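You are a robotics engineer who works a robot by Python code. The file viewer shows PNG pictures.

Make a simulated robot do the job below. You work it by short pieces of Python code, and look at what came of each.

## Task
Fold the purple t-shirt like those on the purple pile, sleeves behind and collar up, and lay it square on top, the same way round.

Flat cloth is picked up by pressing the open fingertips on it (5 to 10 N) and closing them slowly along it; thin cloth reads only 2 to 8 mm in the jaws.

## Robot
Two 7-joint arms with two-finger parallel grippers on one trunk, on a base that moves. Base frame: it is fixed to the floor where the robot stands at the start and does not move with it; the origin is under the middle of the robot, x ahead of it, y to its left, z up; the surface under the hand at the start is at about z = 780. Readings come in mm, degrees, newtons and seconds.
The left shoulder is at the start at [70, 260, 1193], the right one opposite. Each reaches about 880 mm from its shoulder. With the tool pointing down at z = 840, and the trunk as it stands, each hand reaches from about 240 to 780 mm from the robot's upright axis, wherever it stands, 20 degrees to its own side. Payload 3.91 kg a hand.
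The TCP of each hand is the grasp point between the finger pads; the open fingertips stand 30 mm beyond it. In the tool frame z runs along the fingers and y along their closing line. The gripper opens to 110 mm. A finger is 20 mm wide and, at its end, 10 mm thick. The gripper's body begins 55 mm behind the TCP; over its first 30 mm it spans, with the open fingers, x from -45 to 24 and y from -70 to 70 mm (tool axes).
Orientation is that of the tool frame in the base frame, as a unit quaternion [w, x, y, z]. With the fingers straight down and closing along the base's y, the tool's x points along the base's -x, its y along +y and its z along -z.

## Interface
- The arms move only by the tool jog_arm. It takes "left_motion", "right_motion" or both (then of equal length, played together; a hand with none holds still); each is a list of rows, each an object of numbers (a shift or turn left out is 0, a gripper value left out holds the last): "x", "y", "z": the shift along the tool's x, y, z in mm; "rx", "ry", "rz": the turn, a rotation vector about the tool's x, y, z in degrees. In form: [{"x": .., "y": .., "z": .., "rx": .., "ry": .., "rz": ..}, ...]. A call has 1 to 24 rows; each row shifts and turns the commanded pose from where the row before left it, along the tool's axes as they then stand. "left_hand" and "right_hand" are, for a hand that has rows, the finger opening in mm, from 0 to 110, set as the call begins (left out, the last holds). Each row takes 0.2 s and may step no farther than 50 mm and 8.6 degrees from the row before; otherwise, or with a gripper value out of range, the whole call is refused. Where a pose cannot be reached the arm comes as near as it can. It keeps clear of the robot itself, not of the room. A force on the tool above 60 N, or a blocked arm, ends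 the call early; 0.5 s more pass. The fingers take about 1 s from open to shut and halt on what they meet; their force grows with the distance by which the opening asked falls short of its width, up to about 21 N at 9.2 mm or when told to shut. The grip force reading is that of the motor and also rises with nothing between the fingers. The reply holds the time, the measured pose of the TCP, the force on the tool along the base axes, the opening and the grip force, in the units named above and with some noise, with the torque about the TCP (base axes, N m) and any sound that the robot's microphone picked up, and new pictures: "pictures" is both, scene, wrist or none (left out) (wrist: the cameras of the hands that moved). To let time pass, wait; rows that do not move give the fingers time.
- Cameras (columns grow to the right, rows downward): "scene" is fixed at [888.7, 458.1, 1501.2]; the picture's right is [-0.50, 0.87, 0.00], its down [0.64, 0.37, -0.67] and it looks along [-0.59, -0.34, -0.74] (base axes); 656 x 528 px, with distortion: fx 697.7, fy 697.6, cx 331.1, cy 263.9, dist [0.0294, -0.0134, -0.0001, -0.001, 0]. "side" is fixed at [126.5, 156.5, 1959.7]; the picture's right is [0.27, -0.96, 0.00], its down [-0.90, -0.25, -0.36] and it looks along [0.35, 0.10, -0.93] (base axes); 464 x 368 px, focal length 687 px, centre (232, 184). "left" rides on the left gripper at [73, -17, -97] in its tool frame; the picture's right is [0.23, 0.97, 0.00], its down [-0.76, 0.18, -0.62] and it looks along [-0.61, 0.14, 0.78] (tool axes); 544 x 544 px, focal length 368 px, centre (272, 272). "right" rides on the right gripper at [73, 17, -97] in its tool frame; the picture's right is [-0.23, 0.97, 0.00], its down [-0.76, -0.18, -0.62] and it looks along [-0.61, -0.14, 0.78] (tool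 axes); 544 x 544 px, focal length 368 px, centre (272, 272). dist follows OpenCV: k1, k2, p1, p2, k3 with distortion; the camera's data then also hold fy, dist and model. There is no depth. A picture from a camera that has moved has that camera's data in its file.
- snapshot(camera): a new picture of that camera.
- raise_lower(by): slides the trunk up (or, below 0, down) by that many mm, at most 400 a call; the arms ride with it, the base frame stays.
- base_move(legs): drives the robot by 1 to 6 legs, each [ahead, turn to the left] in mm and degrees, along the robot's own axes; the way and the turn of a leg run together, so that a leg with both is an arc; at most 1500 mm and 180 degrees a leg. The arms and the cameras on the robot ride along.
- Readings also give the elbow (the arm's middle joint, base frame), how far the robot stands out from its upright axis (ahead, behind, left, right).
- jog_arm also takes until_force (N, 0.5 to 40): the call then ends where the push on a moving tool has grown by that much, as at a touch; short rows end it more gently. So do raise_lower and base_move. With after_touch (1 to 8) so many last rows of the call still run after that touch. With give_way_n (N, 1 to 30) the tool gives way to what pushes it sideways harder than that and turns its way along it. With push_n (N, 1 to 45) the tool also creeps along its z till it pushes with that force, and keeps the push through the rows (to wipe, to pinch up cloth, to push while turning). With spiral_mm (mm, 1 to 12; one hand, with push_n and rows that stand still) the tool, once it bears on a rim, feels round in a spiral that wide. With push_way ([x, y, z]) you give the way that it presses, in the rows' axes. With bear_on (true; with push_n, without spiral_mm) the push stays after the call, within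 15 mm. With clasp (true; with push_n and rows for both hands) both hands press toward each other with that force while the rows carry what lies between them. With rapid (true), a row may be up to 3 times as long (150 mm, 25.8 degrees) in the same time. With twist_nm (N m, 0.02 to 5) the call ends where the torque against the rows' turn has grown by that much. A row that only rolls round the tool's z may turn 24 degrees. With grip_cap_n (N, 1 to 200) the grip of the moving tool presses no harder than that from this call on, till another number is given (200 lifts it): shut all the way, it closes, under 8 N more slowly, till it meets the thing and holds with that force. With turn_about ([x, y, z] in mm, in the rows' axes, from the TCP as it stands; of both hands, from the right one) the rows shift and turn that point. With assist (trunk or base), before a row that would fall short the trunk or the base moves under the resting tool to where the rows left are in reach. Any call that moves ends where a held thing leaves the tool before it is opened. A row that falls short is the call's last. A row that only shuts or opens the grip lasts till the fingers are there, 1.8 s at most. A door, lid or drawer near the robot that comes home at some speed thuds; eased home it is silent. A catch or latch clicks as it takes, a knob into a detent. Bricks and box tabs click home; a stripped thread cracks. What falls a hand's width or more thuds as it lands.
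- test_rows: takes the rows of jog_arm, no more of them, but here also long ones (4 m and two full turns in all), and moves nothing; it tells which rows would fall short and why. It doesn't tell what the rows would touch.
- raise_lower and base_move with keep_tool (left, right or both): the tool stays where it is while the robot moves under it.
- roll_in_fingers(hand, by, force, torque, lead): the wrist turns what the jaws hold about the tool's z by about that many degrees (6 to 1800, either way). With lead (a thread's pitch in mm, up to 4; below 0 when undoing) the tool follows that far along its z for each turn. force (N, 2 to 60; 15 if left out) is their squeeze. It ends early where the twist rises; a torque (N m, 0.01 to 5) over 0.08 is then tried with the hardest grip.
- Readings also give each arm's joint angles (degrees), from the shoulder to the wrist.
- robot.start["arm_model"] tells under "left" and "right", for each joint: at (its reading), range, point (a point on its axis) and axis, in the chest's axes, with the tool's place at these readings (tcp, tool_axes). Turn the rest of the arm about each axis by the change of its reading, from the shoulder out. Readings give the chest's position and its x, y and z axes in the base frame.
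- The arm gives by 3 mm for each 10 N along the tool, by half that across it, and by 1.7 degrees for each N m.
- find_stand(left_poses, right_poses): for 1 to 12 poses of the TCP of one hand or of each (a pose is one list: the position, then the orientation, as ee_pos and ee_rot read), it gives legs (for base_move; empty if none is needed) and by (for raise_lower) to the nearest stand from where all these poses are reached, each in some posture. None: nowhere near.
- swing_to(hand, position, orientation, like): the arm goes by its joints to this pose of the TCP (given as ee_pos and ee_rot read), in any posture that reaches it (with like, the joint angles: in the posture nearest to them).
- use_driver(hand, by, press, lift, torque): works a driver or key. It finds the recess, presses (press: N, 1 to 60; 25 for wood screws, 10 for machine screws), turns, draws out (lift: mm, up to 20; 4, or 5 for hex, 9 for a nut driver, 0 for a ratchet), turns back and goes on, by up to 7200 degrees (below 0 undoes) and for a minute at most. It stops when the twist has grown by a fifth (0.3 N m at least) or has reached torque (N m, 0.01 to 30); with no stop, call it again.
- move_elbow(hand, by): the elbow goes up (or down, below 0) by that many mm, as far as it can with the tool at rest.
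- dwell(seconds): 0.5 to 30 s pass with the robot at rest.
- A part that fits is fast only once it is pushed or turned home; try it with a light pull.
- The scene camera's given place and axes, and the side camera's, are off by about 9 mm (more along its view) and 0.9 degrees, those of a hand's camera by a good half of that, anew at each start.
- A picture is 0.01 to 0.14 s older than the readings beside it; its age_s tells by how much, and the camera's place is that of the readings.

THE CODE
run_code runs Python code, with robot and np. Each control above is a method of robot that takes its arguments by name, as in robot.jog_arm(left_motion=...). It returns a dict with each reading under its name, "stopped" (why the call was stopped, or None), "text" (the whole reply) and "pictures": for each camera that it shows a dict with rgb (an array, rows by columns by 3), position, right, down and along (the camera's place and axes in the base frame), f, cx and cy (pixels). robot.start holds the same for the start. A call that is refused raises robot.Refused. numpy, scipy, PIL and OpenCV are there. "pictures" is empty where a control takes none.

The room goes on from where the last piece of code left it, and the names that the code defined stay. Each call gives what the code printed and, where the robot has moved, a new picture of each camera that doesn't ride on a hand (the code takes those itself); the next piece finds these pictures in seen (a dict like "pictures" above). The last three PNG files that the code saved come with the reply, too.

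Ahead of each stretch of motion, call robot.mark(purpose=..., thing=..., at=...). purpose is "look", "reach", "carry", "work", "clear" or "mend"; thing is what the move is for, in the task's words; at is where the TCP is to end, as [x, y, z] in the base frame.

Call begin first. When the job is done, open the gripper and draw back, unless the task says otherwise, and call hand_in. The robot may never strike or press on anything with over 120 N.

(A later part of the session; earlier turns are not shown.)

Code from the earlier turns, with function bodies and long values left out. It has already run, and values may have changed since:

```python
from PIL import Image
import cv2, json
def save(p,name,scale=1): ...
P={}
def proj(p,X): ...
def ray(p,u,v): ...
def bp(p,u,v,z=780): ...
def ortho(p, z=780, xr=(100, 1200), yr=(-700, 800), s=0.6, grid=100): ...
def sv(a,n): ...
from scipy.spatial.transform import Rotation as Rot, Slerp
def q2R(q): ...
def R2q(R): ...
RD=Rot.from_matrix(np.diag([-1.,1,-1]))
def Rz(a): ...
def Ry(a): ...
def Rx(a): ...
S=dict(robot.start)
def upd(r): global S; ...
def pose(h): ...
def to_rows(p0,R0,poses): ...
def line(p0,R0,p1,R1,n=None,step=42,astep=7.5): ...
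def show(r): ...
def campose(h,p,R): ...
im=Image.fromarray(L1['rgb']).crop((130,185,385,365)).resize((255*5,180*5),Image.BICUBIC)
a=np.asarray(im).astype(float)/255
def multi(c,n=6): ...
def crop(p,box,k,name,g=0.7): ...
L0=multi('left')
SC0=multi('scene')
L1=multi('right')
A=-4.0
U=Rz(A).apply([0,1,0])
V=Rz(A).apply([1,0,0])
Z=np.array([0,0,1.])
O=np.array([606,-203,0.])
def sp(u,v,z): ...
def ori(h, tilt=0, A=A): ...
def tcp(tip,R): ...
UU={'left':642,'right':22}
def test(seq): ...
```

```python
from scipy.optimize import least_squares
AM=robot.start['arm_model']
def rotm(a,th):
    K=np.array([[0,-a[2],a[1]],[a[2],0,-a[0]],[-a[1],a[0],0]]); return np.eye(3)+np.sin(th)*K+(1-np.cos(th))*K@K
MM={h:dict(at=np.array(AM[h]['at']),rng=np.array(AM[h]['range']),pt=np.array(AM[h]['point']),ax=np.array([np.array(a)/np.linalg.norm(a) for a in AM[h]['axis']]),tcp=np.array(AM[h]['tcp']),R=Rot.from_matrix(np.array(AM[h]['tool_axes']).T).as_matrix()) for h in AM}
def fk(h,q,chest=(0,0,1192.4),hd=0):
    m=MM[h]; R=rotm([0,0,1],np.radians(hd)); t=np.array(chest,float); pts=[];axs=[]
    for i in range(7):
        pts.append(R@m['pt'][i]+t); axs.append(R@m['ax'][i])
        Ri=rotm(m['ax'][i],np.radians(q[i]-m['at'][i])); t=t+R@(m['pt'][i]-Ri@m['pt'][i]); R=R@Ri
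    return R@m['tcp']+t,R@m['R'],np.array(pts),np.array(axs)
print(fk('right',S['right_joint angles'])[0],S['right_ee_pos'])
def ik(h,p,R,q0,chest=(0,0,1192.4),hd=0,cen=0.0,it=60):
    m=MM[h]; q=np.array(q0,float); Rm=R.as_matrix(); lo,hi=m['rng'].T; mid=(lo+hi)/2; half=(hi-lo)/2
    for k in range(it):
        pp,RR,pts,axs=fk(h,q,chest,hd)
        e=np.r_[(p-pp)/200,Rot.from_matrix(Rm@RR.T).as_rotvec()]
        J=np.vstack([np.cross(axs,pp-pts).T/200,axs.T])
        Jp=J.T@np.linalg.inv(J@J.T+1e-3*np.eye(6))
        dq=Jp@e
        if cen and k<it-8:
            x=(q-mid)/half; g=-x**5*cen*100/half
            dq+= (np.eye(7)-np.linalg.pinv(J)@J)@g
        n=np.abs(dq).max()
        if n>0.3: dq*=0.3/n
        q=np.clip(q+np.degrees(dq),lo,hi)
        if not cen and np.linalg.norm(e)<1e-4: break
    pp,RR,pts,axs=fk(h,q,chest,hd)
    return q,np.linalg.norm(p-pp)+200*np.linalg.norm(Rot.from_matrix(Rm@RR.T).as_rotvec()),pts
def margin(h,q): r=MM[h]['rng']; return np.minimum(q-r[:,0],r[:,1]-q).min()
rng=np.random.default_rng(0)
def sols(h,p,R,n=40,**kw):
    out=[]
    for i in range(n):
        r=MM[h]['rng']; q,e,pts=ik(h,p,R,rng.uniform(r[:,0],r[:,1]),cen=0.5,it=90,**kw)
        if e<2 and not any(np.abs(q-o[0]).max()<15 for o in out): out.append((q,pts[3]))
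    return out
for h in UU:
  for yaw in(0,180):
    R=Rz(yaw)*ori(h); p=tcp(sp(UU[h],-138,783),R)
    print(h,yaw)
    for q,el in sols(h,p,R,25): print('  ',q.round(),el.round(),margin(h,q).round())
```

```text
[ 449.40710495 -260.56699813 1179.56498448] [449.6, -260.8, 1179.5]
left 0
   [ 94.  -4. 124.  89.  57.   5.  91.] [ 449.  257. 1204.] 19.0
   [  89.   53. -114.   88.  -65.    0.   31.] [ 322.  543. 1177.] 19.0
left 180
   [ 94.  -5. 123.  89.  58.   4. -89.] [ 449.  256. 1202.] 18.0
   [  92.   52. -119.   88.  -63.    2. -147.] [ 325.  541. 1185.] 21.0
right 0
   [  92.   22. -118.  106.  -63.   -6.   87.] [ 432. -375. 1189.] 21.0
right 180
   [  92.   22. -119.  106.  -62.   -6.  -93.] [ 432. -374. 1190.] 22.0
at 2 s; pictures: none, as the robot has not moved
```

```python
def foldseq(h,shift,t1,t2):
    u=UU[h]; L=[]
    def add(v,z,t): R=ori(h,t); L.append((tcp(sp(u,v,z),R),R))
    add(-138,830,0);add(-138,783,0);add(-138+170,1070,0);add(-138+shift+20,795,t1);add(-138+shift,880,t1/2)
    add(138+shift,840,0);add(138+shift,783,0);add(138+shift-230,1030,0);add(138+shift-10,797,t2);add(138+shift+20,860,t2)
    return L
def sim(h,L,q0,**kw):
    q,e,_=ik(h,*L[0],q0,cen=0.5,it=80,**kw); out=[(round(e),round(margin(h,q)))]; qs=[q]
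    for a,b in zip(L[:-1],L[1:]):
        em=0;mm=999
        for p,R in line(*a,*b,step=60,astep=15):
            q,e,_=ik(h,p,R,q,cen=0.5,it=22,**kw); em=max(em,e);mm=min(mm,margin(h,q))
        out.append((round(em),round(mm))); qs.append(q)
    return out,qs
Q0={'left':[[94,-4,124,89,57,5,91],[89,53,-114,88,-65,0,31]],'right':[[92,22,-118,106,-63,-6,87],[92,10,118,106,63,-6,150]]}
for cz in(1192,1100,1020):
  for bx in (0,):
    for h in UU:
      for q0 in Q0[h]:
        out,qs=sim(h,foldseq(h,-160,-22,20),q0,chest=(bx,0,cz))
        print(cz,bx,h,qs[0].round(),out)
```

```text
1192 0 left [101.  -5. 124.  94.  56.   9.  87.] [(0, 18), (0, 19), (85, 0), (0, 12), (0, 9), (0, 18), (0, 22), (0, 15), (172, 0), (218, 0)]
1192 0 left [  98.   53. -119.   92.  -68.    4.   34.] [(0, 16), (0, 19), (211, 0), (0, 8), (0, 5), (0, 10), (0, 18), (0, 2), (275, 0), (358, 0)]
1192 0 right [  99.   22. -119.  111.  -63.   -1.   90.] [(0, 21), (0, 21), (0, 11), (16, 0), (96, 0), (0, 2), (0, 21), (0, 5), (0, 10), (21, 0)]
1192 0 right [116. -23. 147. 115.  38.   2. 116.] [(150, 0), (150, 0), (130, 0), (323, 0), (250, 0), (207, 0), (31, 0), (150, 0), (143, 0), (86, 0)]
1100 0 left [114.  -5. 124.  99.  56.  19.  84.] [(0, 18), (0, 18), (184, 0), (0, 4), (0, 5), (0, 17), (0, 20), (0, 13), (124, 0), (199, 0)]
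1100 0 left [ 115.   52. -127.   96.  -71.   13.   37.] [(0, 13), (0, 14), (371, 0), (52, 0), (47, 0), (0, 4), (0, 15), (0, 1), (285, 0), (406, 0)]
1100 0 right [ 113.   22. -119.  116.  -63.   10.   95.] [(0, 21), (0, 21), (26, 0), (132, 0), (147, 0), (14, 0), (0, 20), (0, 11), (0, 9), (47, 0)]
1100 0 right [130. -23. 147. 119.  43.  12. 114.] [(139, 0), (146, 0), (123, 0), (273, 0), (291, 0), (186, 0), (48, 0), (128, 0), (121, 0), (137, 0)]
1020 0 left [124.  -6. 123.  99.  56.  29.  84.] [(0, 17), (0, 18), (165, 0), (595, 0), (465, 0), (439, 0), (123, 0), (320, 0), (252, 0), (80, 0)]
1020 0 left [ 129.   49. -134.   96.  -74.   23.   37.] [(0, 10), (0, 11), (488, 0), (311, 0), (69, 0), (0, 0), (0, 13), (49, 0), (340, 0), (473, 0)]
1020 0 right [ 124.   22. -119.  116.  -63.   22.   95.] [(0, 21), (0, 21), (198, 0), (178, 0), (151, 0), (0, 0), (0, 20), (0, 17), (0, 5), (122, 0)]
1020 0 right [141. -23. 147. 119.  47.  23. 114.] [(123, 0), (133, 0), (308, 0), (325, 0), (290, 0), (161, 0), (44, 0), (106, 0), (96, 0), (245, 0)]
at 2 s; pictures: none, as the robot has not moved
```

```python
def ik2(h,p,R,q0,chest=(0,0,1192.4),hd=0,w=0.02,stay=0.01):
    m=MM[h]; Rm=R.as_matrix(); lo,hi=m['rng'].T; mid=(lo+hi)/2; half=(hi-lo)/2; q0=np.clip(np.array(q0,float),lo+.01,hi-.01)
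    def f(q):
        pp,RR,pts,axs=fk(h,q,chest,hd)
        return np.r_[(pp-p)/200,Rot.from_matrix(RR@Rm.T).as_rotvec(),w*((q-mid)/half)**3,stay*np.radians(q-q0)]
    def jac(q):
        pp,RR,pts,axs=fk(h,q,chest,hd)
        return np.vstack([np.cross(axs,pp-pts).T/200*np.pi/180,axs.T*np.pi/180,np.diag(w*3*((q-mid)/half)**2/half),np.eye(7)*stay*np.pi/180])
    s=least_squares(f,q0,jac,bounds=(lo,hi),max_nfev=40); e=s.fun
    return s.x,200*(np.linalg.norm(e[:3])+np.linalg.norm(e[3:6])),fk(h,s.x,chest,hd)[2]
def sim(h,L,q0,**kw):
    q,e,_=ik2(h,*L[0],q0,**kw); out=[(round(e),round(margin(h,q)))]; qs=[q]
    for a,b in zip(L[:-1],L[1:]):
        em=0;mm=999
        for p,R in line(*a,*b,step=70,astep=15):
            q,e,_=ik2(h,p,R,q,**kw); em=max(em,e);mm=min(mm,margin(h,q))
        out.append((round(em),round(mm))); qs.append(q)
    return out,qs
def nearseq(h,din,shift,t1):
    u=UU[h]; L=[]
    def add(v,z,t): R=ori(h,t); L.append((tcp(sp(u,v,z),R),R))
    add(-138,830,0);add(-138,783,0);add(-138+din,1060,0);add(-138+shift+20,795,t1);add(-138+shift+10,850,t1)
    return L
for din,shift,t1 in[(110,-170,-22),(110,-170,-15),(125,-160,-20)]:
  for cz in(1192,1240):
    for h in UU:
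      for q0 in Q0[h][:2 if h=='left' else 1]:
        out,qs=sim(h,nearseq(h,din,shift,t1),q0,chest=(0,0,cz))
        print(din,shift,t1,cz,h,out,qs[2].round(),qs[3].round())
```

```text
110 -170 -22 1192 left [(0, 18), (0, 19), (0, 13), (0, 11), (0, 7)] [123.   4. 134.  64.  61.  49. 108.] [102.  21. 136. 130.  62. -32.  30.]
110 -170 -22 1192 left [(0, 16), (0, 19), (0, 3), (0, 12), (0, 7)] [ 124.   28. -144.   59.  -74.   43.   20.] [ 63.  87. -95. 130. -44. -32.  25.]
110 -170 -22 1192 right [(0, 21), (0, 22), (0, 18), (15, 0), (57, 0)] [ 126.   14. -127.   86.  -66.   37.   72.] [  96.  -19. -147.  144.  -67.  -47.  164.]
110 -170 -22 1240 left [(0, 19), (0, 19), (0, 16), (0, 9), (0, 11)] [118.   3. 131.  67.  61.  42. 106.] [ 92.  19. 138. 123.  65. -37.  34.]
110 -170 -22 1240 left [(0, 19), (0, 22), (0, 9), (0, 14), (0, 12)] [ 118.   31. -138.   62.  -73.   36.   22.] [ 50.  84. -91. 124. -33. -34.  17.]
110 -170 -22 1240 right [(0, 21), (0, 22), (0, 19), (2, 0), (27, 0)] [ 121.   15. -125.   88.  -65.   30.   74.] [  84.  -14. -147.  139.  -80.  -52.  166.]
110 -170 -15 1192 left [(0, 18), (0, 19), (0, 13), (0, 16), (0, 9)] [123.   4. 134.  64.  61.  49. 108.] [100.  12. 131. 128.  60. -26.  42.]
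110 -170 -15 1192 left [(0, 16), (0, 19), (0, 3), (0, 12), (0, 9)] [ 124.   28. -144.   59.  -74.   43.   20.] [ 73.  83. -99. 128. -57. -26.  33.]
110 -170 -15 1192 right [(0, 21), (0, 22), (0, 18), (1, 0), (40, 0)] [ 126.   14. -127.   86.  -66.   37.   72.] [  98.   -7. -141.  144.  -63.  -43.  147.]
110 -170 -15 1240 left [(0, 19), (0, 19), (0, 16), (0, 14), (0, 14)] [118.   3. 131.  67.  61.  42. 106.] [ 91.  10. 133. 122.  62. -31.  47.]
110 -170 -15 1240 left [(0, 19), (0, 22), (0, 9), (0, 14), (0, 14)] [ 118.   31. -138.   62.  -73.   36.   22.] [ 59.  80. -94. 122. -48. -29.  26.]
110 -170 -15 1240 right [(0, 21), (0, 22), (0, 19), (1, 7), (11, 0)] [ 121.   15. -125.   88.  -65.   30.   74.] [  87.   -1. -139.  137.  -69.  -46.  142.]
125 -160 -20 1192 left [(0, 18), (0, 19), (0, 10), (0, 13), (0, 9)] [122.   7. 137.  59.  61.  53. 111.] [101.  16. 134. 128.  62. -30.  37.]
125 -160 -20 1192 left [(0, 16), (0, 19), (0, 0), (0, 13), (0, 9)] [ 121.   24. -147.   53.  -73.   48.   17.] [ 67.  85. -96. 128. -49. -30.  28.]
125 -160 -20 1192 right [(0, 21), (0, 22), (0, 18), (3, 0), (45, 0)] [ 126.   12. -128.   81.  -66.   39.   69.] [  99.  -15. -147.  144.  -62.  -47.  156.]
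125 -160 -20 1240 left [(0, 19), (0, 19), (0, 14), (0, 11), (0, 14)] [117.   5. 133.  61.  62.  45. 110.] [ 92.  14. 136. 122.  64. -35.  41.]
125 -160 -20 1240 left [(0, 19), (0, 22), (0, 7), (0, 14), (0, 14)] [ 117.   28. -140.   56.  -73.   39.   19.] [ 54.  82. -92. 123. -39. -32.  21.]
125 -160 -20 1240 right [(0, 21), (0, 22), (0, 18), (1, 3), (15, 0)] [ 120.   14. -126.   83.  -66.   32.   71.] [  87.   -8. -144.  137.  -73.  -51.  152.]
at 2 s; pictures: none, as the robot has not moved
```

```python
def farseq(h,shift,t2):
    u=UU[h]; L=[]
    def add(v,z,t): R=ori(h,t); L.append((tcp(sp(u,v,z),R),R))
    add(138+shift,840,0);add(138+shift,783,0);add(138+shift-235,1030,0);add(138+shift-120,900,t2);add(138+shift,797,t2);add(138+shift+30,860,t2)
    return L
QB={'left':Q0['left'][0],'right':Q0['right'][0]}
for hd in(-10,-15):
  for cz in(1192,):
    for h in UU:
        out,qs=sim(h,nearseq(h,125,-160,-25),QB[h],chest=(0,0,cz),hd=hd)
        print('near',hd,cz,h,out,qs[2].round(),qs[3].round())
    for bx in(0,50,90):
      for h in UU:
        out,qs=sim(h,farseq(h,-160,25),QB[h],chest=(bx*np.cos(np.radians(hd)),bx*np.sin(np.radians(hd)),cz),hd=hd)
        print('  far',bx,h,out,qs[2].round(),qs[4].round())
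```

```text
near -10 1192 left [(0, 27), (0, 25), (0, 22), (0, 10), (0, 4)] [127.  11. 125.  74.  58.  46. 100.] [111.  49. 137. 133.  56. -33.  13.]
near -10 1192 right [(0, 21), (0, 22), (0, 16), (1, 5), (15, 0)] [ 123.   -4. -131.   65.  -65.   47.   62.] [  96.  -17. -139.  139.  -73.  -46.  151.]
  far 0 left [(0, 24), (0, 24), (0, 15), (0, 23), (24, 0), (37, 0)] [131.   2. 101. 129.  54.  24.  51.] [ 88.  24. 147.  35.  59.  62. 118.]
  far 0 right [(0, 20), (0, 20), (0, 14), (0, 17), (47, 0), (64, 0)] [ 128.   14. -108.  130.  -60.   23.  110.] [  88.  -14. -147.   33.  -61.   59.   50.]
  far 50 left [(0, 26), (0, 25), (0, 8), (0, 18), (0, 6), (1, 0)] [132.   5.  95. 136.  52.  22.  40.] [ 92.  21. 141.  50.  56.  56. 109.]
  far 50 right [(0, 20), (0, 21), (0, 4), (0, 17), (10, 0), (26, 0)] [ 130.   13. -104.  140.  -57.   22.  122.] [  88.  -15. -147.   37.  -66.   61.   49.]
  far 90 left [(0, 26), (0, 25), (0, 4), (0, 12), (0, 16), (0, 13)] [134.   8.  90. 140.  51.  21.  30.] [ 93.  16. 131.  64.  58.  44. 104.]
  far 90 right [(0, 21), (0, 22), (7, 0), (0, 10), (0, 10), (1, 1)] [ 153.    1. -128.  144.  -23.   18.  125.] [  92.   -9. -137.   55.  -63.   49.   59.]
near -15 1192 left [(0, 27), (0, 25), (0, 27), (0, 11), (0, 4)] [129.  14. 120.  79.  57.  44.  95.] [126.  62. 129. 133.  47. -31.   7.]
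near -15 1192 right [(0, 21), (0, 21), (0, 10), (1, 8), (1, 1)] [ 122.  -13. -135.   56.  -62.   54.   59.] [  95.  -15. -134.  135.  -72.  -44.  140.]
  far 0 left [(0, 25), (0, 25), (0, 13), (0, 24), (10, 0), (22, 0)] [132.   8.  95. 131.  53.  23.  46.] [ 89.  30. 147.  38.  59.  63. 116.]
  far 0 right [(0, 14), (0, 13), (0, 19), (0, 13), (66, 0), (82, 0)] [ 128.   10. -107.  125.  -60.   24.  106.] [  88.  -19. -147.   31.  -58.   59.   52.]
  far 50 left [(0, 26), (0, 25), (0, 8), (0, 17), (0, 11), (0, 6)] [133.  11.  89. 136.  52.  22.  35.] [ 93.  25. 136.  56.  57.  51. 106.]
  far 50 right [(0, 20), (0, 19), (0, 10), (0, 19), (29, 0), (45, 0)] [ 129.    8. -103.  134.  -57.   23.  117.] [  88.  -21. -147.   35.  -63.   60.   51.]
  far 90 left [(0, 26), (0, 26), (0, 4), (0, 12), (0, 18), (0, 17)] [135.  15.  83. 140.  51.  21.  26.] [ 94.  21. 129.  68.  57.  42.  99.]
  far 90 right [(0, 20), (0, 21), (0, 3), (0, 15), (1, 0), (15, 0)] [ 131.    6. -100.  141.  -54.   21.  127.] [  90.  -21. -147.   43.  -60.   60.   56.]
at 2 s; pictures: none, as the robot has not moved
```

```python
hov={h:sp(UU[h],-138,885) for h in UU}
robot.mark(purpose='reach',thing='purple t-shirt, near fold line',at=hov['left'].tolist())
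r=upd(robot.base_move(legs=[[0,-10]]));show(r)
hd=r['robot x, y, heading'][2]
for h in('left','right'):
    q,e,_=ik2(h,hov[h],ori(h),QB[h],chest=S['chest position'],hd=hd)
    print(h,q.round(),e)
    robot.mark(purpose='reach',thing='purple t-shirt, near fold line at the '+('shoulder' if h=='left' else 'hem'),at=hov[h].tolist())
    try:
        r=upd(robot.swing_to(hand=h,position=hov[h].tolist(),orientation=R2q(ori(h)),like=q.tolist()));show(r)
    except robot.Refused as ex: print('refused',ex)
HL=multi('left',3);HR=multi('right',3)
sv(np.hstack([HL['rgb'],HR['rgb']]),'h.png')
```

```text
t 3.8 stopped None
left [565.3, 319.9, 1121.5] ypr [-10.   0.   0.] F [-0.2, 0.0, -0.1] w 109.8 g 0.0 q [-37.7, 138.1, 39.7, 99.2, -74.2, 34.1, 135.4] el [352.0, 443.0, 1411.0]
right [397.6, -333.7, 1180.0] ypr [-64.9  -5.9  -6.1] F [-0.3, 0.1, 0.5] w 109.8 g 0.0 q [148.7, 23.7, -130.5, 112.4, -71.0, 43.8, -141.5] el [200.0, -432.0, 1486.0]
base [-1.6, -0.0, -9.9] chest [0.3, 0.9, 1192.5]
left [105.   6. 119. 104.  57.   7.  78.] 0.02499845242966751
t 11.7 stopped None
left [513.0, 446.7, 884.6] ypr [-94.    0.1   0.1] F [0.0, 0.2, -0.3] w 109.8 g 0.1 q [104.1, 5.6, 118.1, 104.1, 58.1, 6.7, 77.9] el [486.0, 243.0, 1269.0]
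right [397.5, -334.8, 1179.8] ypr [-65.   -5.9  -6. ] F [-0.3, 0.2, 0.2] w 109.8 g 0.0 q [148.8, 23.7, -130.5, 112.3, -71.0, 43.9, -141.6] el [199.0, -432.0, 1486.0]
base [-1.6, -0.0, -9.9] chest [0.1, -0.1, 1192.0]
right [ 101.    9. -117.  101.  -63.    6.   85.] 0.0596605632773866
t 16.2 stopped None
left [513.2, 446.9, 884.7] ypr [-94.    0.2   0.1] F [0.3, 0.2, -0.2] w 109.8 g 0.0 q [104.2, 5.6, 118.0, 104.2, 58.2, 6.7, 77.9] el [486.0, 243.0, 1269.0]
right [470.1, -171.3, 884.8] ypr [86.1  0.2 -0. ] F [0.1, -0.1, 0.2] w 109.8 g 0.0 q [99.6, 10.0, -114.1, 100.6, -66.5, 5.2, 83.5] el [386.0, -371.0, 1242.0]
base [-1.6, -0.0, -9.9] chest [0.4, 0.1, 1192.0]
at 16 s; pictures: scene, side, h.png
```

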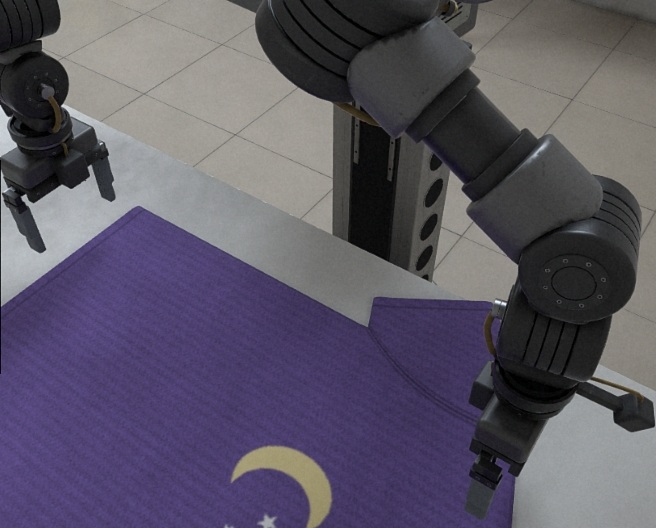

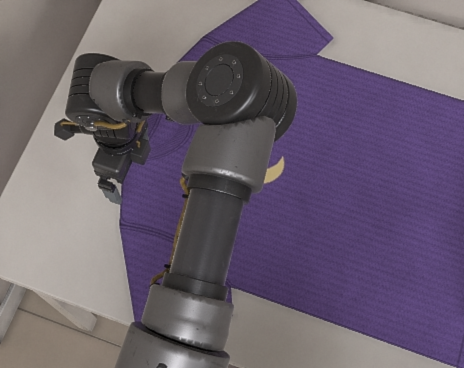

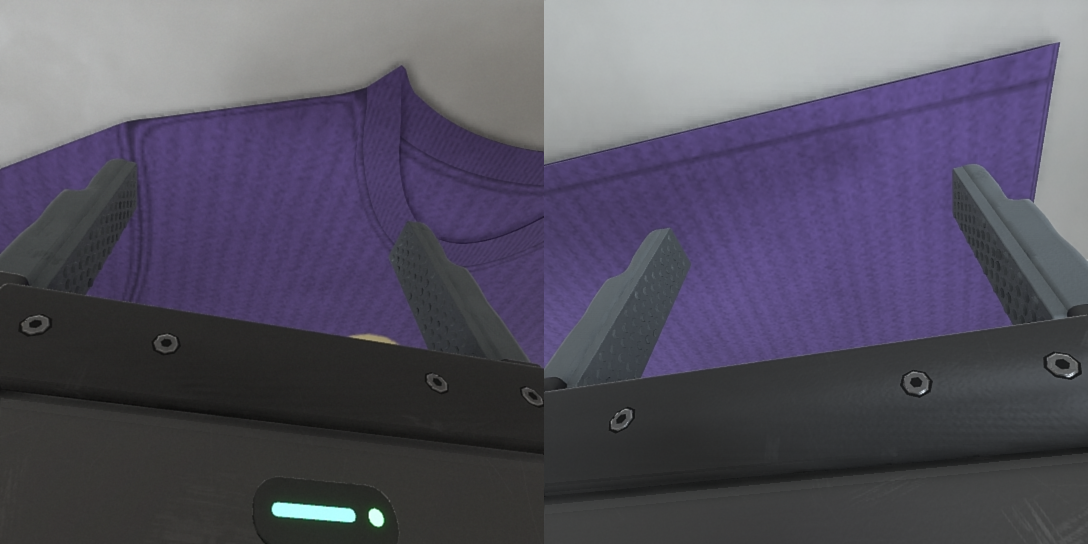

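```python
def orthoS(p,z,ur,vr,s=2,grid=50,marks=[]):
    # shirt frame: up=+v, left=+u
    H=int((vr[1]-vr[0])*s); W=int((ur[1]-ur[0])*s)
    vs=vr[1]-(np.arange(H)+.5)/s; us=ur[1]-(np.arange(W)+.5)/s
    X=O+vs[:,None,None]*V+us[None,:,None]*U+z*Z
    uv=proj(p,X).astype(np.float32)
    im=cv2.remap(np.asarray(p['rgb']).astype(np.uint8),uv[...,0],uv[...,1],cv2.INTER_CUBIC)
    im=((im/255.)**0.75*255).astype(np.uint8); ov=im.copy()
    for v in range(int(np.ceil(vr[0]/grid))*grid,vr[1],grid):
        r=int((vr[1]-v)*s); cv2.line(ov,(0,r),(W,r),(0,255,0),1); cv2.putText(im,str(v),(2,r-2),0,0.4,(255,255,0),1)
    for u in range(int(np.ceil(ur[0]/grid))*grid,ur[1],grid):
        c=int((ur[1]-u)*s); cv2.line(ov,(c,0),(c,H),(0,255,0),1); cv2.putText(im,str(u),(c+2,12),0,0.4,(255,255,0),1)
    im=cv2.addWeighted(im,0.8,ov,0.2,0)
    for u,v in marks: cv2.drawMarker(im,(int((ur[1]-u)*s),int((vr[1]-v)*s)),(255,0,0),cv2.MARKER_CROSS,12,1)
    return im
def uv(X): d=np.array(X)-O; return np.array([d@U,d@V]).round(1)
sv(np.hstack([orthoS(HL,783,(500,750),(-300,50),marks=[(642,-138)]),orthoS(HR,783,(-80,170),(-300,50),marks=[(22,-138)])]),'o1.png')
def tips(h,p,name):
    t,R=pose(h); w=S[h+'_gripper_width']/2
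    im=cv2.resize(p['rgb'],None,fx=2,fy=2,interpolation=cv2.INTER_CUBIC)
    for x in(-10,10):
        for y in(-w,w):
            a=proj(p,t+R.apply([x,y,30])); cv2.circle(im,(int(a[0]*2),int(a[1]*2)),3,(255,0,0),1)
    return im[200:700]
sv(np.vstack([tips('left',HL,''),tips('right',HR,'')]),'h.png')
print('neck tip',uv(bp(HL,403,66,783)),'shoulder pt',uv(bp(HL,125,121,783)),'neck base',uv(bp(HL,364,89,783)))
print('hem corner',uv(bp(HR,1059-544,42,783)),'hem',uv(bp(HR,1,165,783)),'side',uv(bp(HR,1036-544,195,783)))
```

```text
neck tip [697.7 -86.2] shoulder pt [ 641.4 -215.6] neck base [ 684.  -100.5]
hem corner [  -3.  -258.9] hem [-4.7 12.3] side [  76.3 -259.2]
at 16 s; pictures: o1.png, h.png
```

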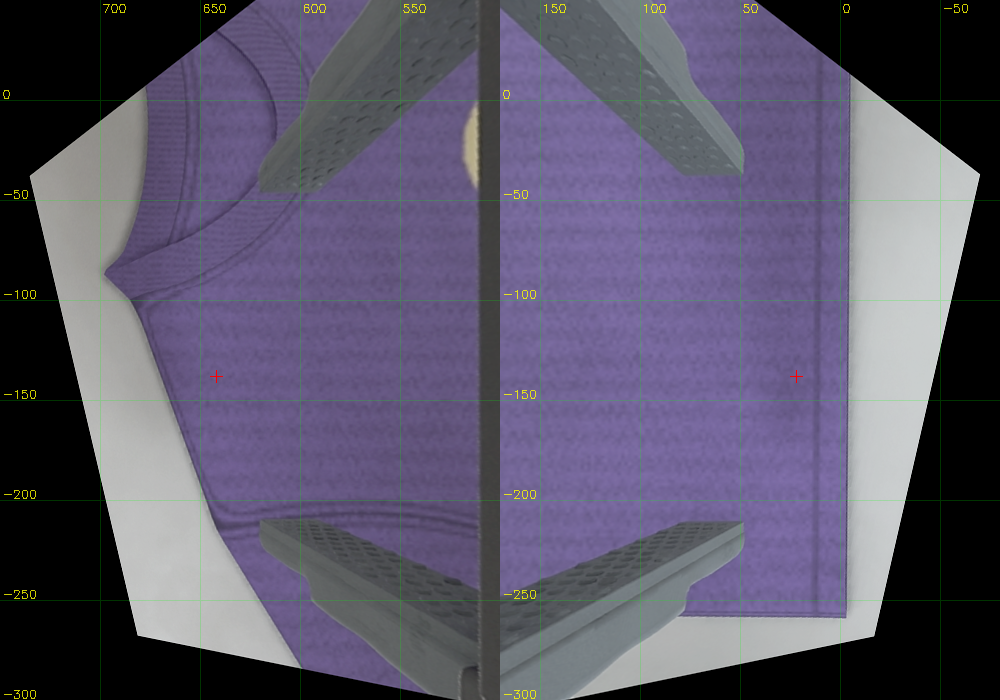

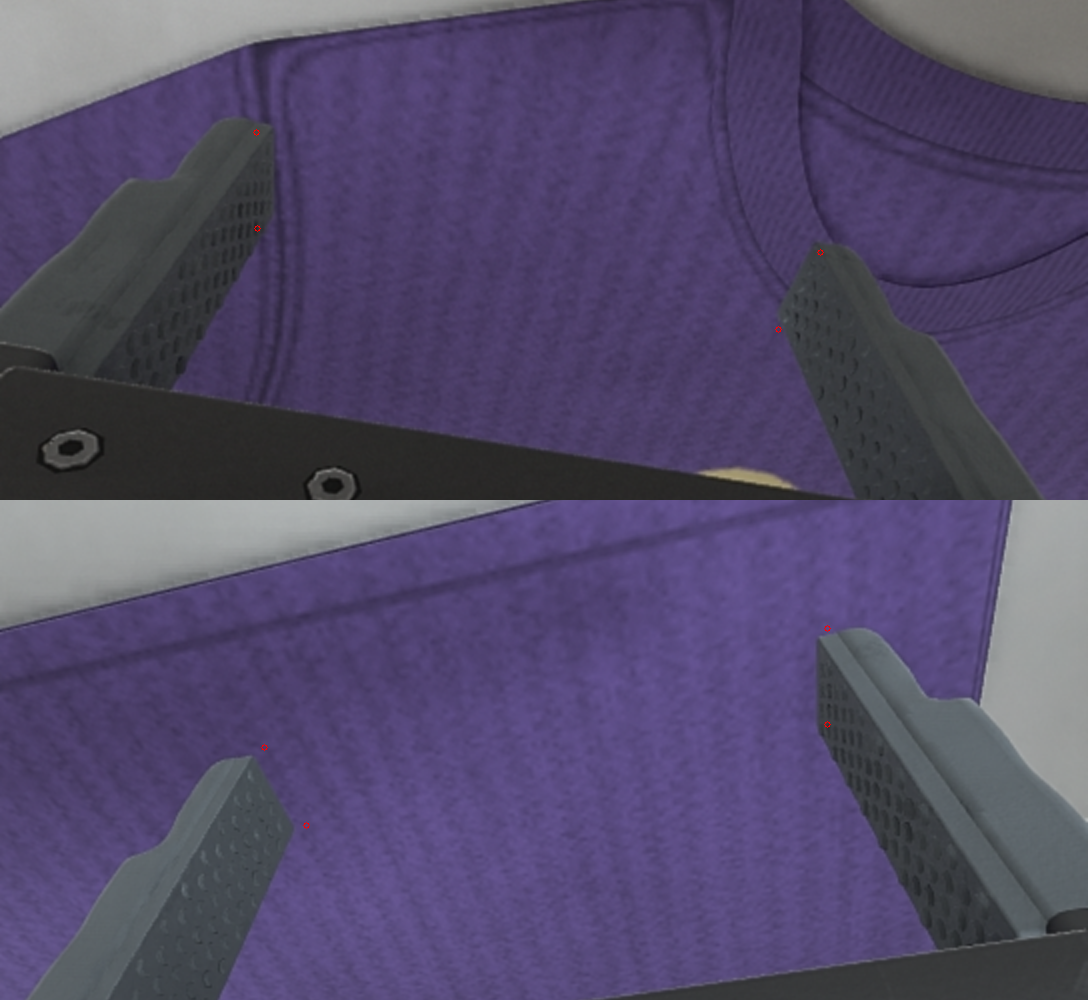

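```python
O=O-11*V-3*U
HW=141
UU={'left':648,'right':19}
def go(paths,**kw):
    a={}
    n=max(len(p) for p in paths.values())
    for h,L in paths.items():
        L=list(L)+[L[-1]]*(n-len(L)); a[h+'_motion']=to_rows(*pose(h),L)
    r=upd(robot.jog_arm(**a,**kw)); return r
def still(n,hands=('left','right'),**kw):
    return upd(robot.jog_arm(**{h+'_motion':[dict(x=0) for i in range(n)] for h in hands},**kw))
tg={h:sp(UU[h],-HW,820) for h in UU}
robot.mark(purpose='reach',thing='purple t-shirt, near fold line',at=tg['left'].tolist())
paths={}
for h in UU:
    p0,R0=pose(h); paths[h]=[(p0+(tg[h]-p0)*t,ori(h)) for t in(0.3,0.65,0.9,1)]
r=go(paths,left_hand=60,right_hand=60);show(r)
r=still(8,push_n=7);show(r);print(r['text'])
```

```text
t 17.4 stopped None
left [499.4, 451.1, 819.8] ypr [-94.1  -0.1  -0.2] F [0.2, 0.1, 0.1] w 60.0 g 0.1 q [96.3, 8.0, 122.7, 101.0, 56.0, 0.4, 78.7] el [493.0, 257.0, 1218.0]
right [455.4, -176.4, 819.7] ypr [85.8 -0.2  0.3] F [0.1, 0.0, 0.0] w 60.0 g 0.0 q [92.6, 10.1, -118.1, 99.2, -62.2, -1.4, 82.1] el [388.0, -373.0, 1196.0]
base [-1.6, -0.0, -9.9] chest [0.3, 0.1, 1193.5]
t 19.2 stopped None
left [499.1, 451.1, 811.6] ypr [-94.1  -0.1   0.1] F [0.1, -0.5, 7.7] w 60.0 g 0.0 q [95.2, 8.4, 123.4, 100.1, 55.7, -0.5, 79.2] el [493.0, 259.0, 1210.0]
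right [455.4, -176.4, 812.1] ypr [85.8 -0.2  0. ] F [1.1, -0.4, 7.1] w 59.7 g 0.1 q [91.6, 9.9, -118.4, 98.4, -61.8, -2.3, 81.6] el [389.0, -372.0, 1190.0]
base [-1.6, -0.0, -9.9] chest [-1.1, -0.3, 1193.6]
time: 19.2
left_ee_pos: [499.1, 451.1, 811.6]
left_ee_rot: [0.001, 0.732, 0.681, 0.0]
left_wrist_force: [0.1, -0.5, 7.7]
left_mean force: [0.17, -0.04, 3.09]
left_torque: [-0.03, -0.12, 0.01]
left_gripper_width: 60.0
left_finger_force: 0.0
left_joint angles: [95.2, 8.4, 123.4, 100.1, 55.7, -0.5, 79.2]
left_elbow: [493.0, 259.0, 1210.0]
right_ee_pos: [455.4, -176.4, 812.1]
right_ee_rot: [0.001, -0.681, 0.733, 0.001]
right_wrist_force: [1.1, -0.4, 7.1]
right_mean force: [0.46, -0.17, 3.52]
right_torque: [0.0, 0.04, 0.02]
right_gripper_width: 59.7
right_finger_force: 0.1
right_joint angles: [91.6, 9.9, -118.4, 98.4, -61.8, -2.3, 81.6]
right_elbow: [389.0, -372.0, 1190.0]
left joints allow a turn about the tool's z of: [260.0, -100.0]
right joints allow a turn about the tool's z of: [90.0, -260.0]
trunk travel left (down, up): [-703.0, 237.0]
robot x, y, heading: [-1.6, -0.0, -9.9]
stands out: [540.0, 280.0, 630.0, 370.0]
chest position: [-1.1, -0.3, 1193.6]
chest axes: [[0.9846, -0.1746, 0.001], [0.1746, 0.9846, 0.0004], [-0.001, -0.0003, 1.0]]
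at 19 s; pictures: scene, side
```

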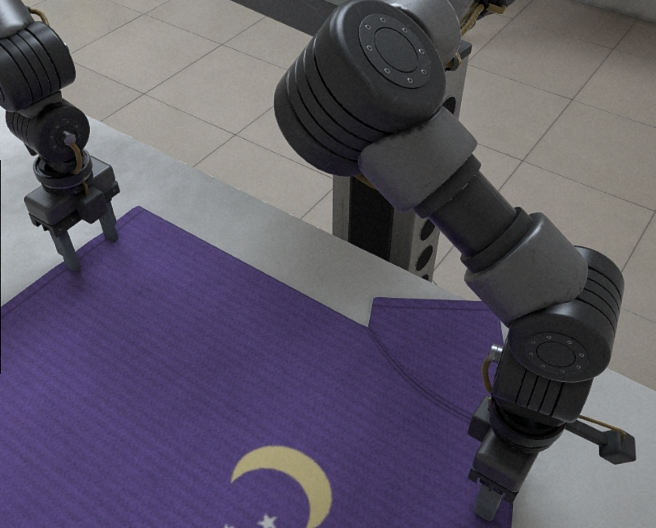

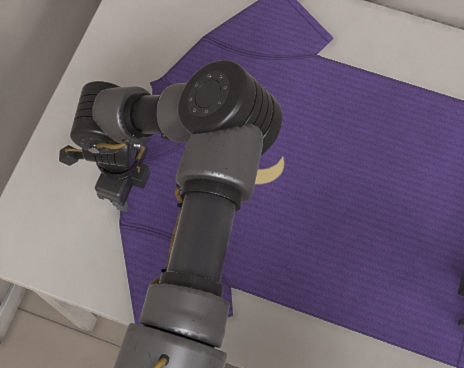

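```python
robot.mark(purpose='work',thing='purple t-shirt, pinch the near fold line',at=S['left_ee_pos'])
r=still(8,push_n=7,left_hand=0,right_hand=0,grip_cap_n=7);show(r)
def hands(name='h.png',k=1.3,n=2):
    global HL,HR
    HL=multi('left',n);HR=multi('right',n)
    a=np.hstack([HL['rgb'][:400],HR['rgb'][:400]]); a=((a/255.)**0.75*255).astype(np.uint8)
    sv(cv2.resize(a,None,fx=k,fy=k,interpolation=cv2.INTER_CUBIC),name)
hands()
```

```text
t 25.2 stopped None
left [499.0, 450.5, 811.7] ypr [-94.   -0.1   0.2] F [0.9, -0.1, 7.3] w 5.3 g 7.4 q [95.2, 8.2, 123.3, 100.3, 55.8, -0.8, 79.2] el [492.9, 258.0, 1210.0]
right [454.5, -176.2, 812.2] ypr [85.9 -0.4 -0.2] F [0.3, 0.1, 7.3] w 6.5 g 14.5 q [91.5, 10.1, -118.1, 98.8, -61.9, -2.7, 81.7] el [388.0, -373.0, 1189.0]
base [-1.6, -0.0, -9.9] chest [-0.9, -0.3, 1193.5]
at 25 s; pictures: scene, side, h.png
```

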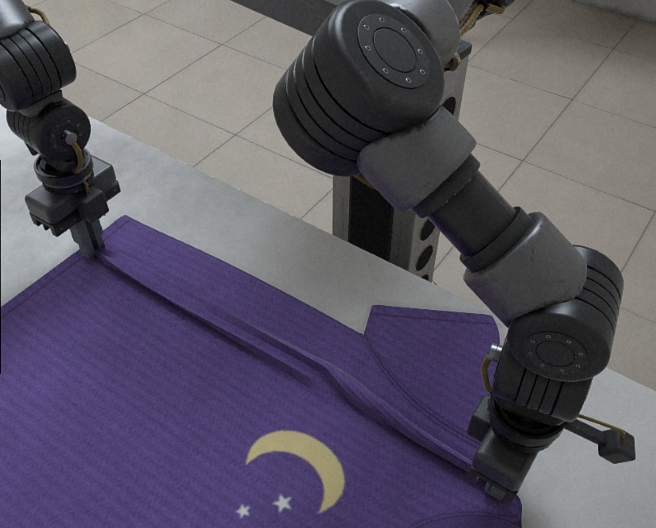

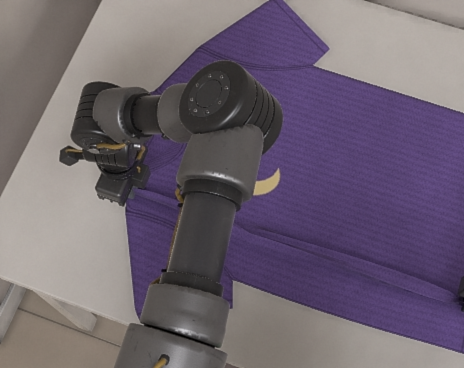

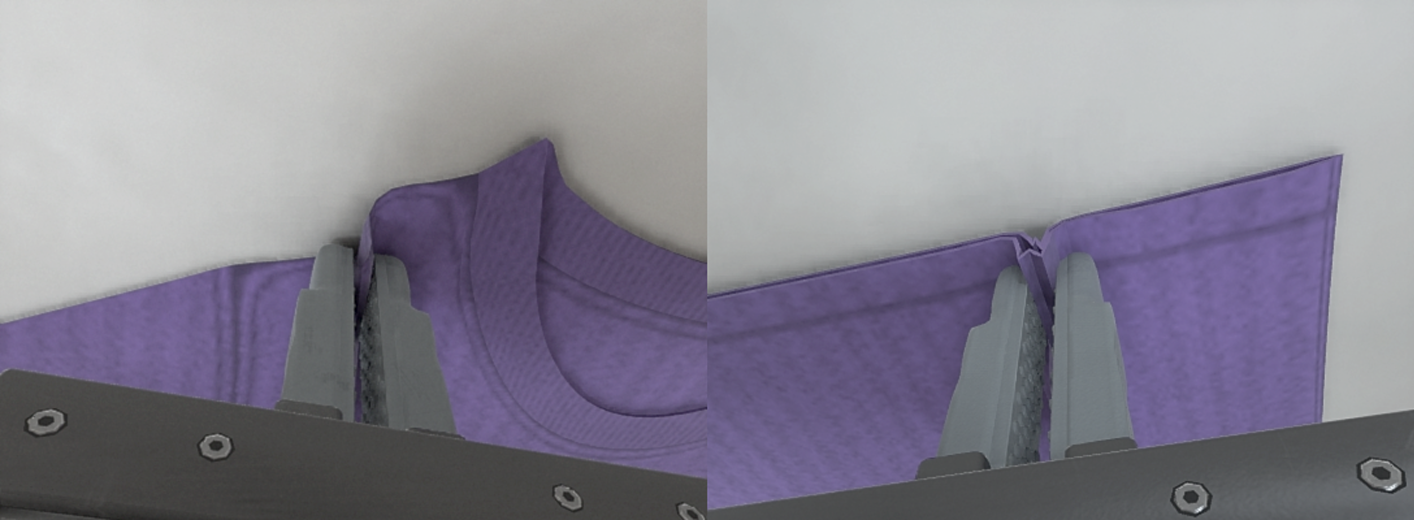

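```python
crop(HR,(200,150,310,260),8,'c1.png'); crop(HL,(230,120,340,250),7,'c2.png')
def tippos(h):
    p,R=pose(h); return p+R.apply([0,0,30.])
def P2(h,u,v,z,t): R=ori(h,t); return (tcp(sp(u,v,z),R),R)
for din,shift,t1 in[(125,-160,-22),(125,-150,-20)]:
    seq={h:[P2(h,UU[h],-HW+10,830,0),P2(h,UU[h],-HW+din,1050,0),P2(h,UU[h],-HW+shift+150,900,t1),P2(h,UU[h],-HW+shift+25,795,t1),P2(h,UU[h],-HW+shift+10,835,t1/2)] for h in UU}
    print(test(seq))
```

```text
every row is in reach
every row is in reach
at 25 s; pictures: scene, side, c1.png, c2.png
```

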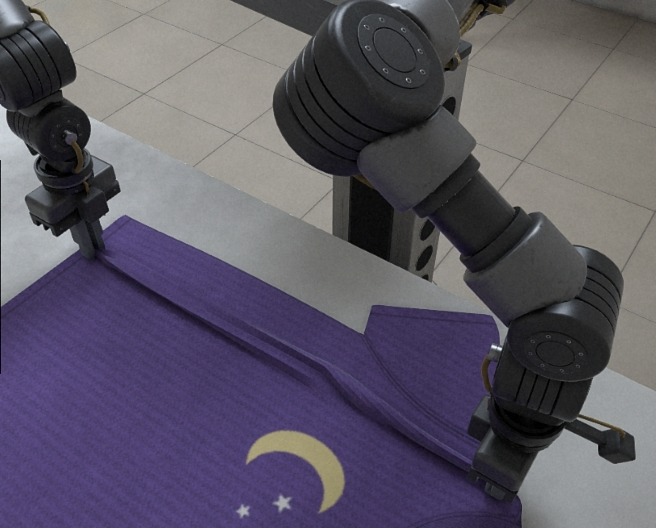

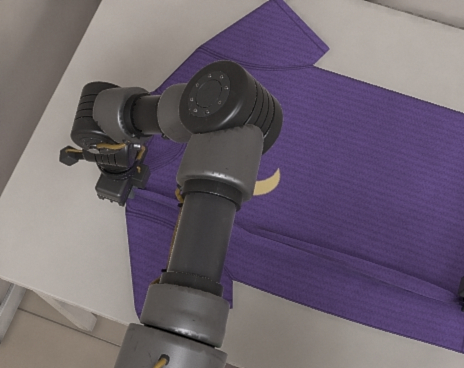

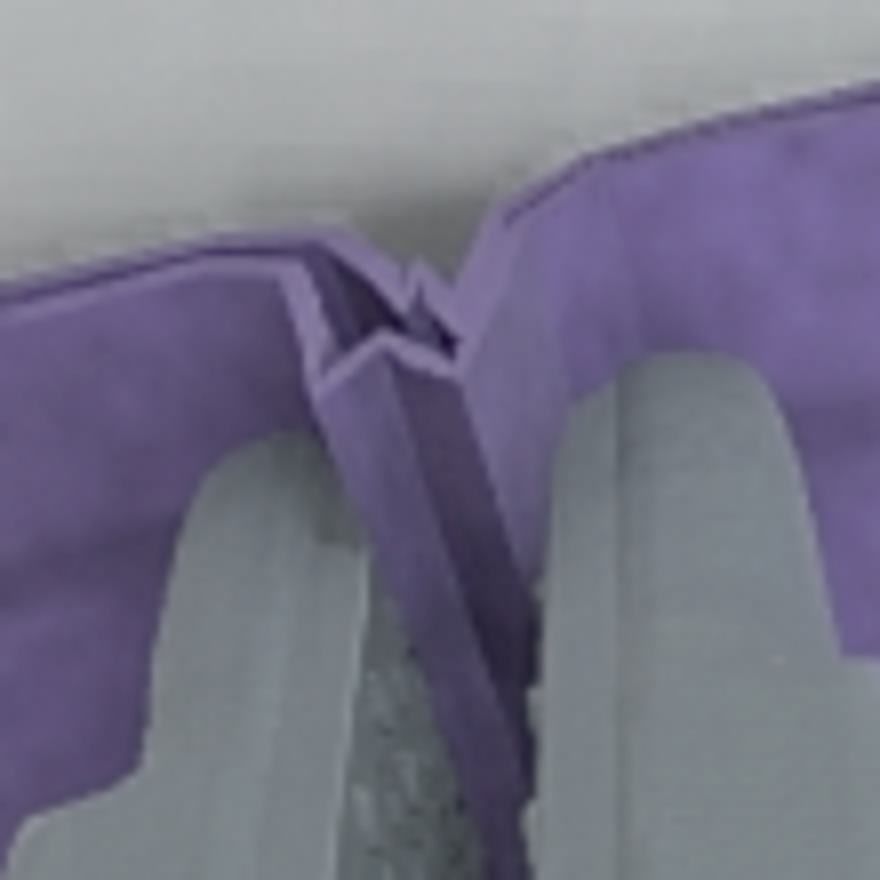

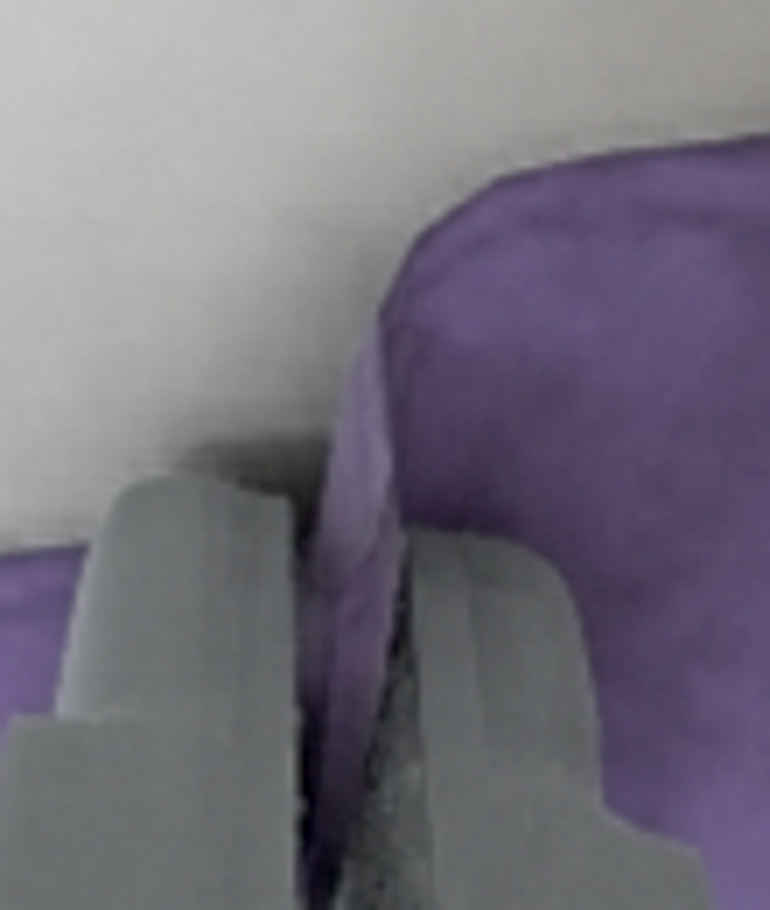

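```python
from scipy.interpolate import PchipInterpolator
def ease(n,a=0.25):
    t=np.arange(1,n+1)/n; tt=np.linspace(0,1,401); v=np.minimum(1,np.minimum(tt,1-tt)/a+0.15); s=np.r_[0,np.cumsum((v[1:]+v[:-1])/2)]; return np.interp(t,tt,s/s[-1])
def curve(K,n,wt=None,a=0.25):
    K=np.array(K,float); w=np.ones(K.shape[1]) if wt is None else np.array(wt)
    d=np.r_[0,np.cumsum(np.linalg.norm(np.diff(K,axis=0)*w,axis=1))]
    return PchipInterpolator(d/d[-1],K)(ease(n,a))
SPR={'left':3,'right':-3}
K=curve([[0,-HW,783],[0.3,-HW+15,830],[1,-HW+125,1050]],12)
paths={h:[P2(h,UU[h]+SPR[h]*k,v,z,0) for k,v,z in K] for h in UU}
robot.mark(purpose='work',thing='purple t-shirt, lift the near fold line',at=paths['left'][-1][0].tolist())
r=go(paths,grip_cap_n=200,left_hand=0,right_hand=0);show(r)
hands()
```

```text
t 28.2 stopped None
left [626.1, 446.2, 1076.9] ypr [-94.   -0.5  -0.1] F [0.0, -1.1, -0.6] w 4.2 g 21.6 q [122.5, 9.7, 117.0, 74.6, 67.4, 39.4, 101.8] el [444.0, 278.0, 1378.0]
right [582.0, -186.2, 1077.2] ypr [85.9  0.4  0.4] F [-0.2, 1.2, -0.5] w 6.5 g 14.2 q [119.8, -0.5, -122.8, 67.7, -71.7, 39.8, 59.7] el [360.0, -298.0, 1365.1]
base [-1.6, -0.0, -9.9] chest [0.5, 0.0, 1192.3]
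at 29 s; pictures: scene, side, h.png
```

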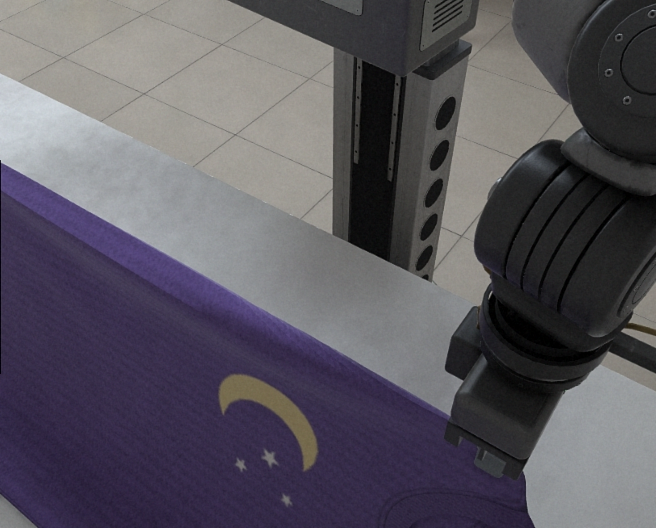

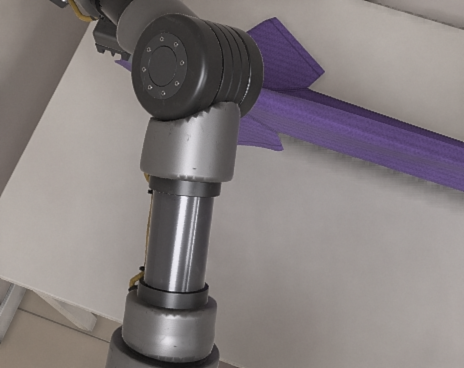

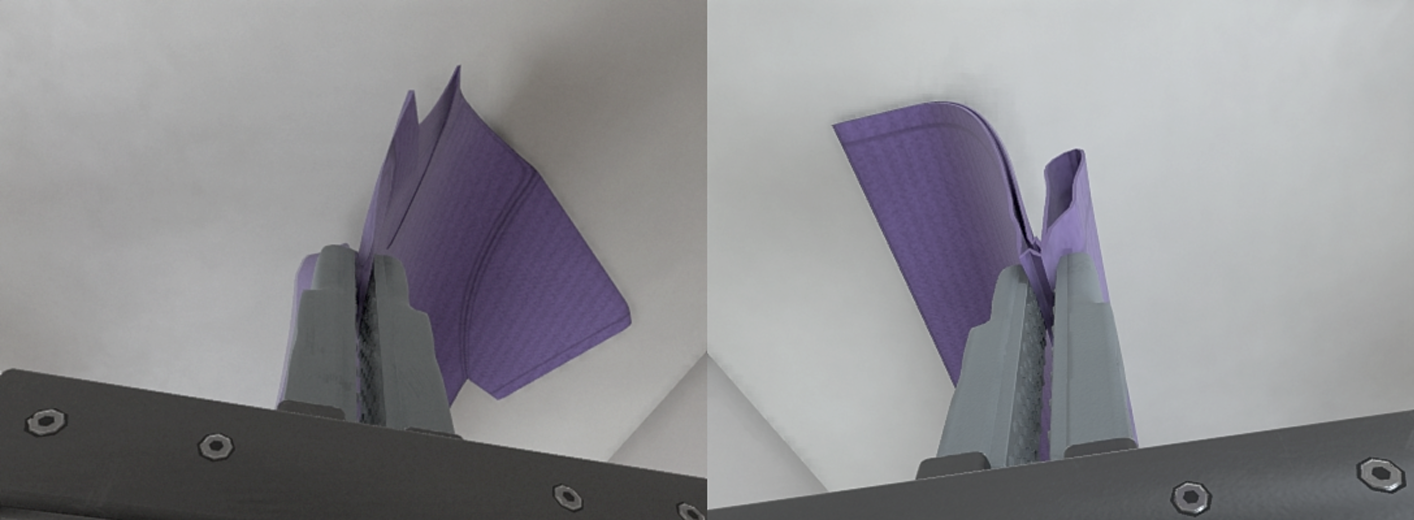

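```python
def onplane_u(p,px,py,u):
    d=ray(p,px,py); o=np.array(p['position']); t=(u-(o-O)@U)/(d@U); X=o+t*d; return np.r_[uv(X),X[2].round(1)]
print('flap corner',onplane_u(HR,289,115,-3),'tips',uv(tippos('right')),tippos('right')[2])
v0=-HW+125
UU2={h:UU[h]+SPR[h] for h in UU}
K=curve([[0,1047,0],[25,990,-5],[70,963,-11],[122,905,-18],[155,866,-22],[200,848,-22]],14)
paths={h:[P2(h,UU2[h],v0-d,z-(8*min(1,d/100) if h=='left' else 0),t) for d,z,t in K] for h in UU}
robot.mark(purpose='work',thing='purple t-shirt, fold the near side under',at=paths['left'][-1][0].tolist())
r=go(paths);show(r)
hands()
```

```text
flap corner [ -3.  -28.2 989.3] tips [ 17.9 -14.3] 1047.2015005852284
t 31.9 stopped None
left [413.2, 461.0, 868.1] ypr [-94.    0.4  21.7] F [0.3, -1.0, -0.6] w 4.2 g 21.0 q [105.1, 24.4, 121.1, 130.1, 70.0, -24.9, 33.5] el [467.0, 365.0, 1264.0]
right [369.9, -173.7, 874.5] ypr [ 86.2   0.  -21.9] F [0.3, 1.5, -0.4] w 6.1 g 13.6 q [102.0, 1.8, -124.1, 135.9, -69.8, -32.7, 125.0] el [394.0, -320.0, 1254.0]
base [-1.6, -0.0, -9.9] chest [0.3, 0.2, 1192.3]
at 32 s; pictures: scene, side, h.png
```

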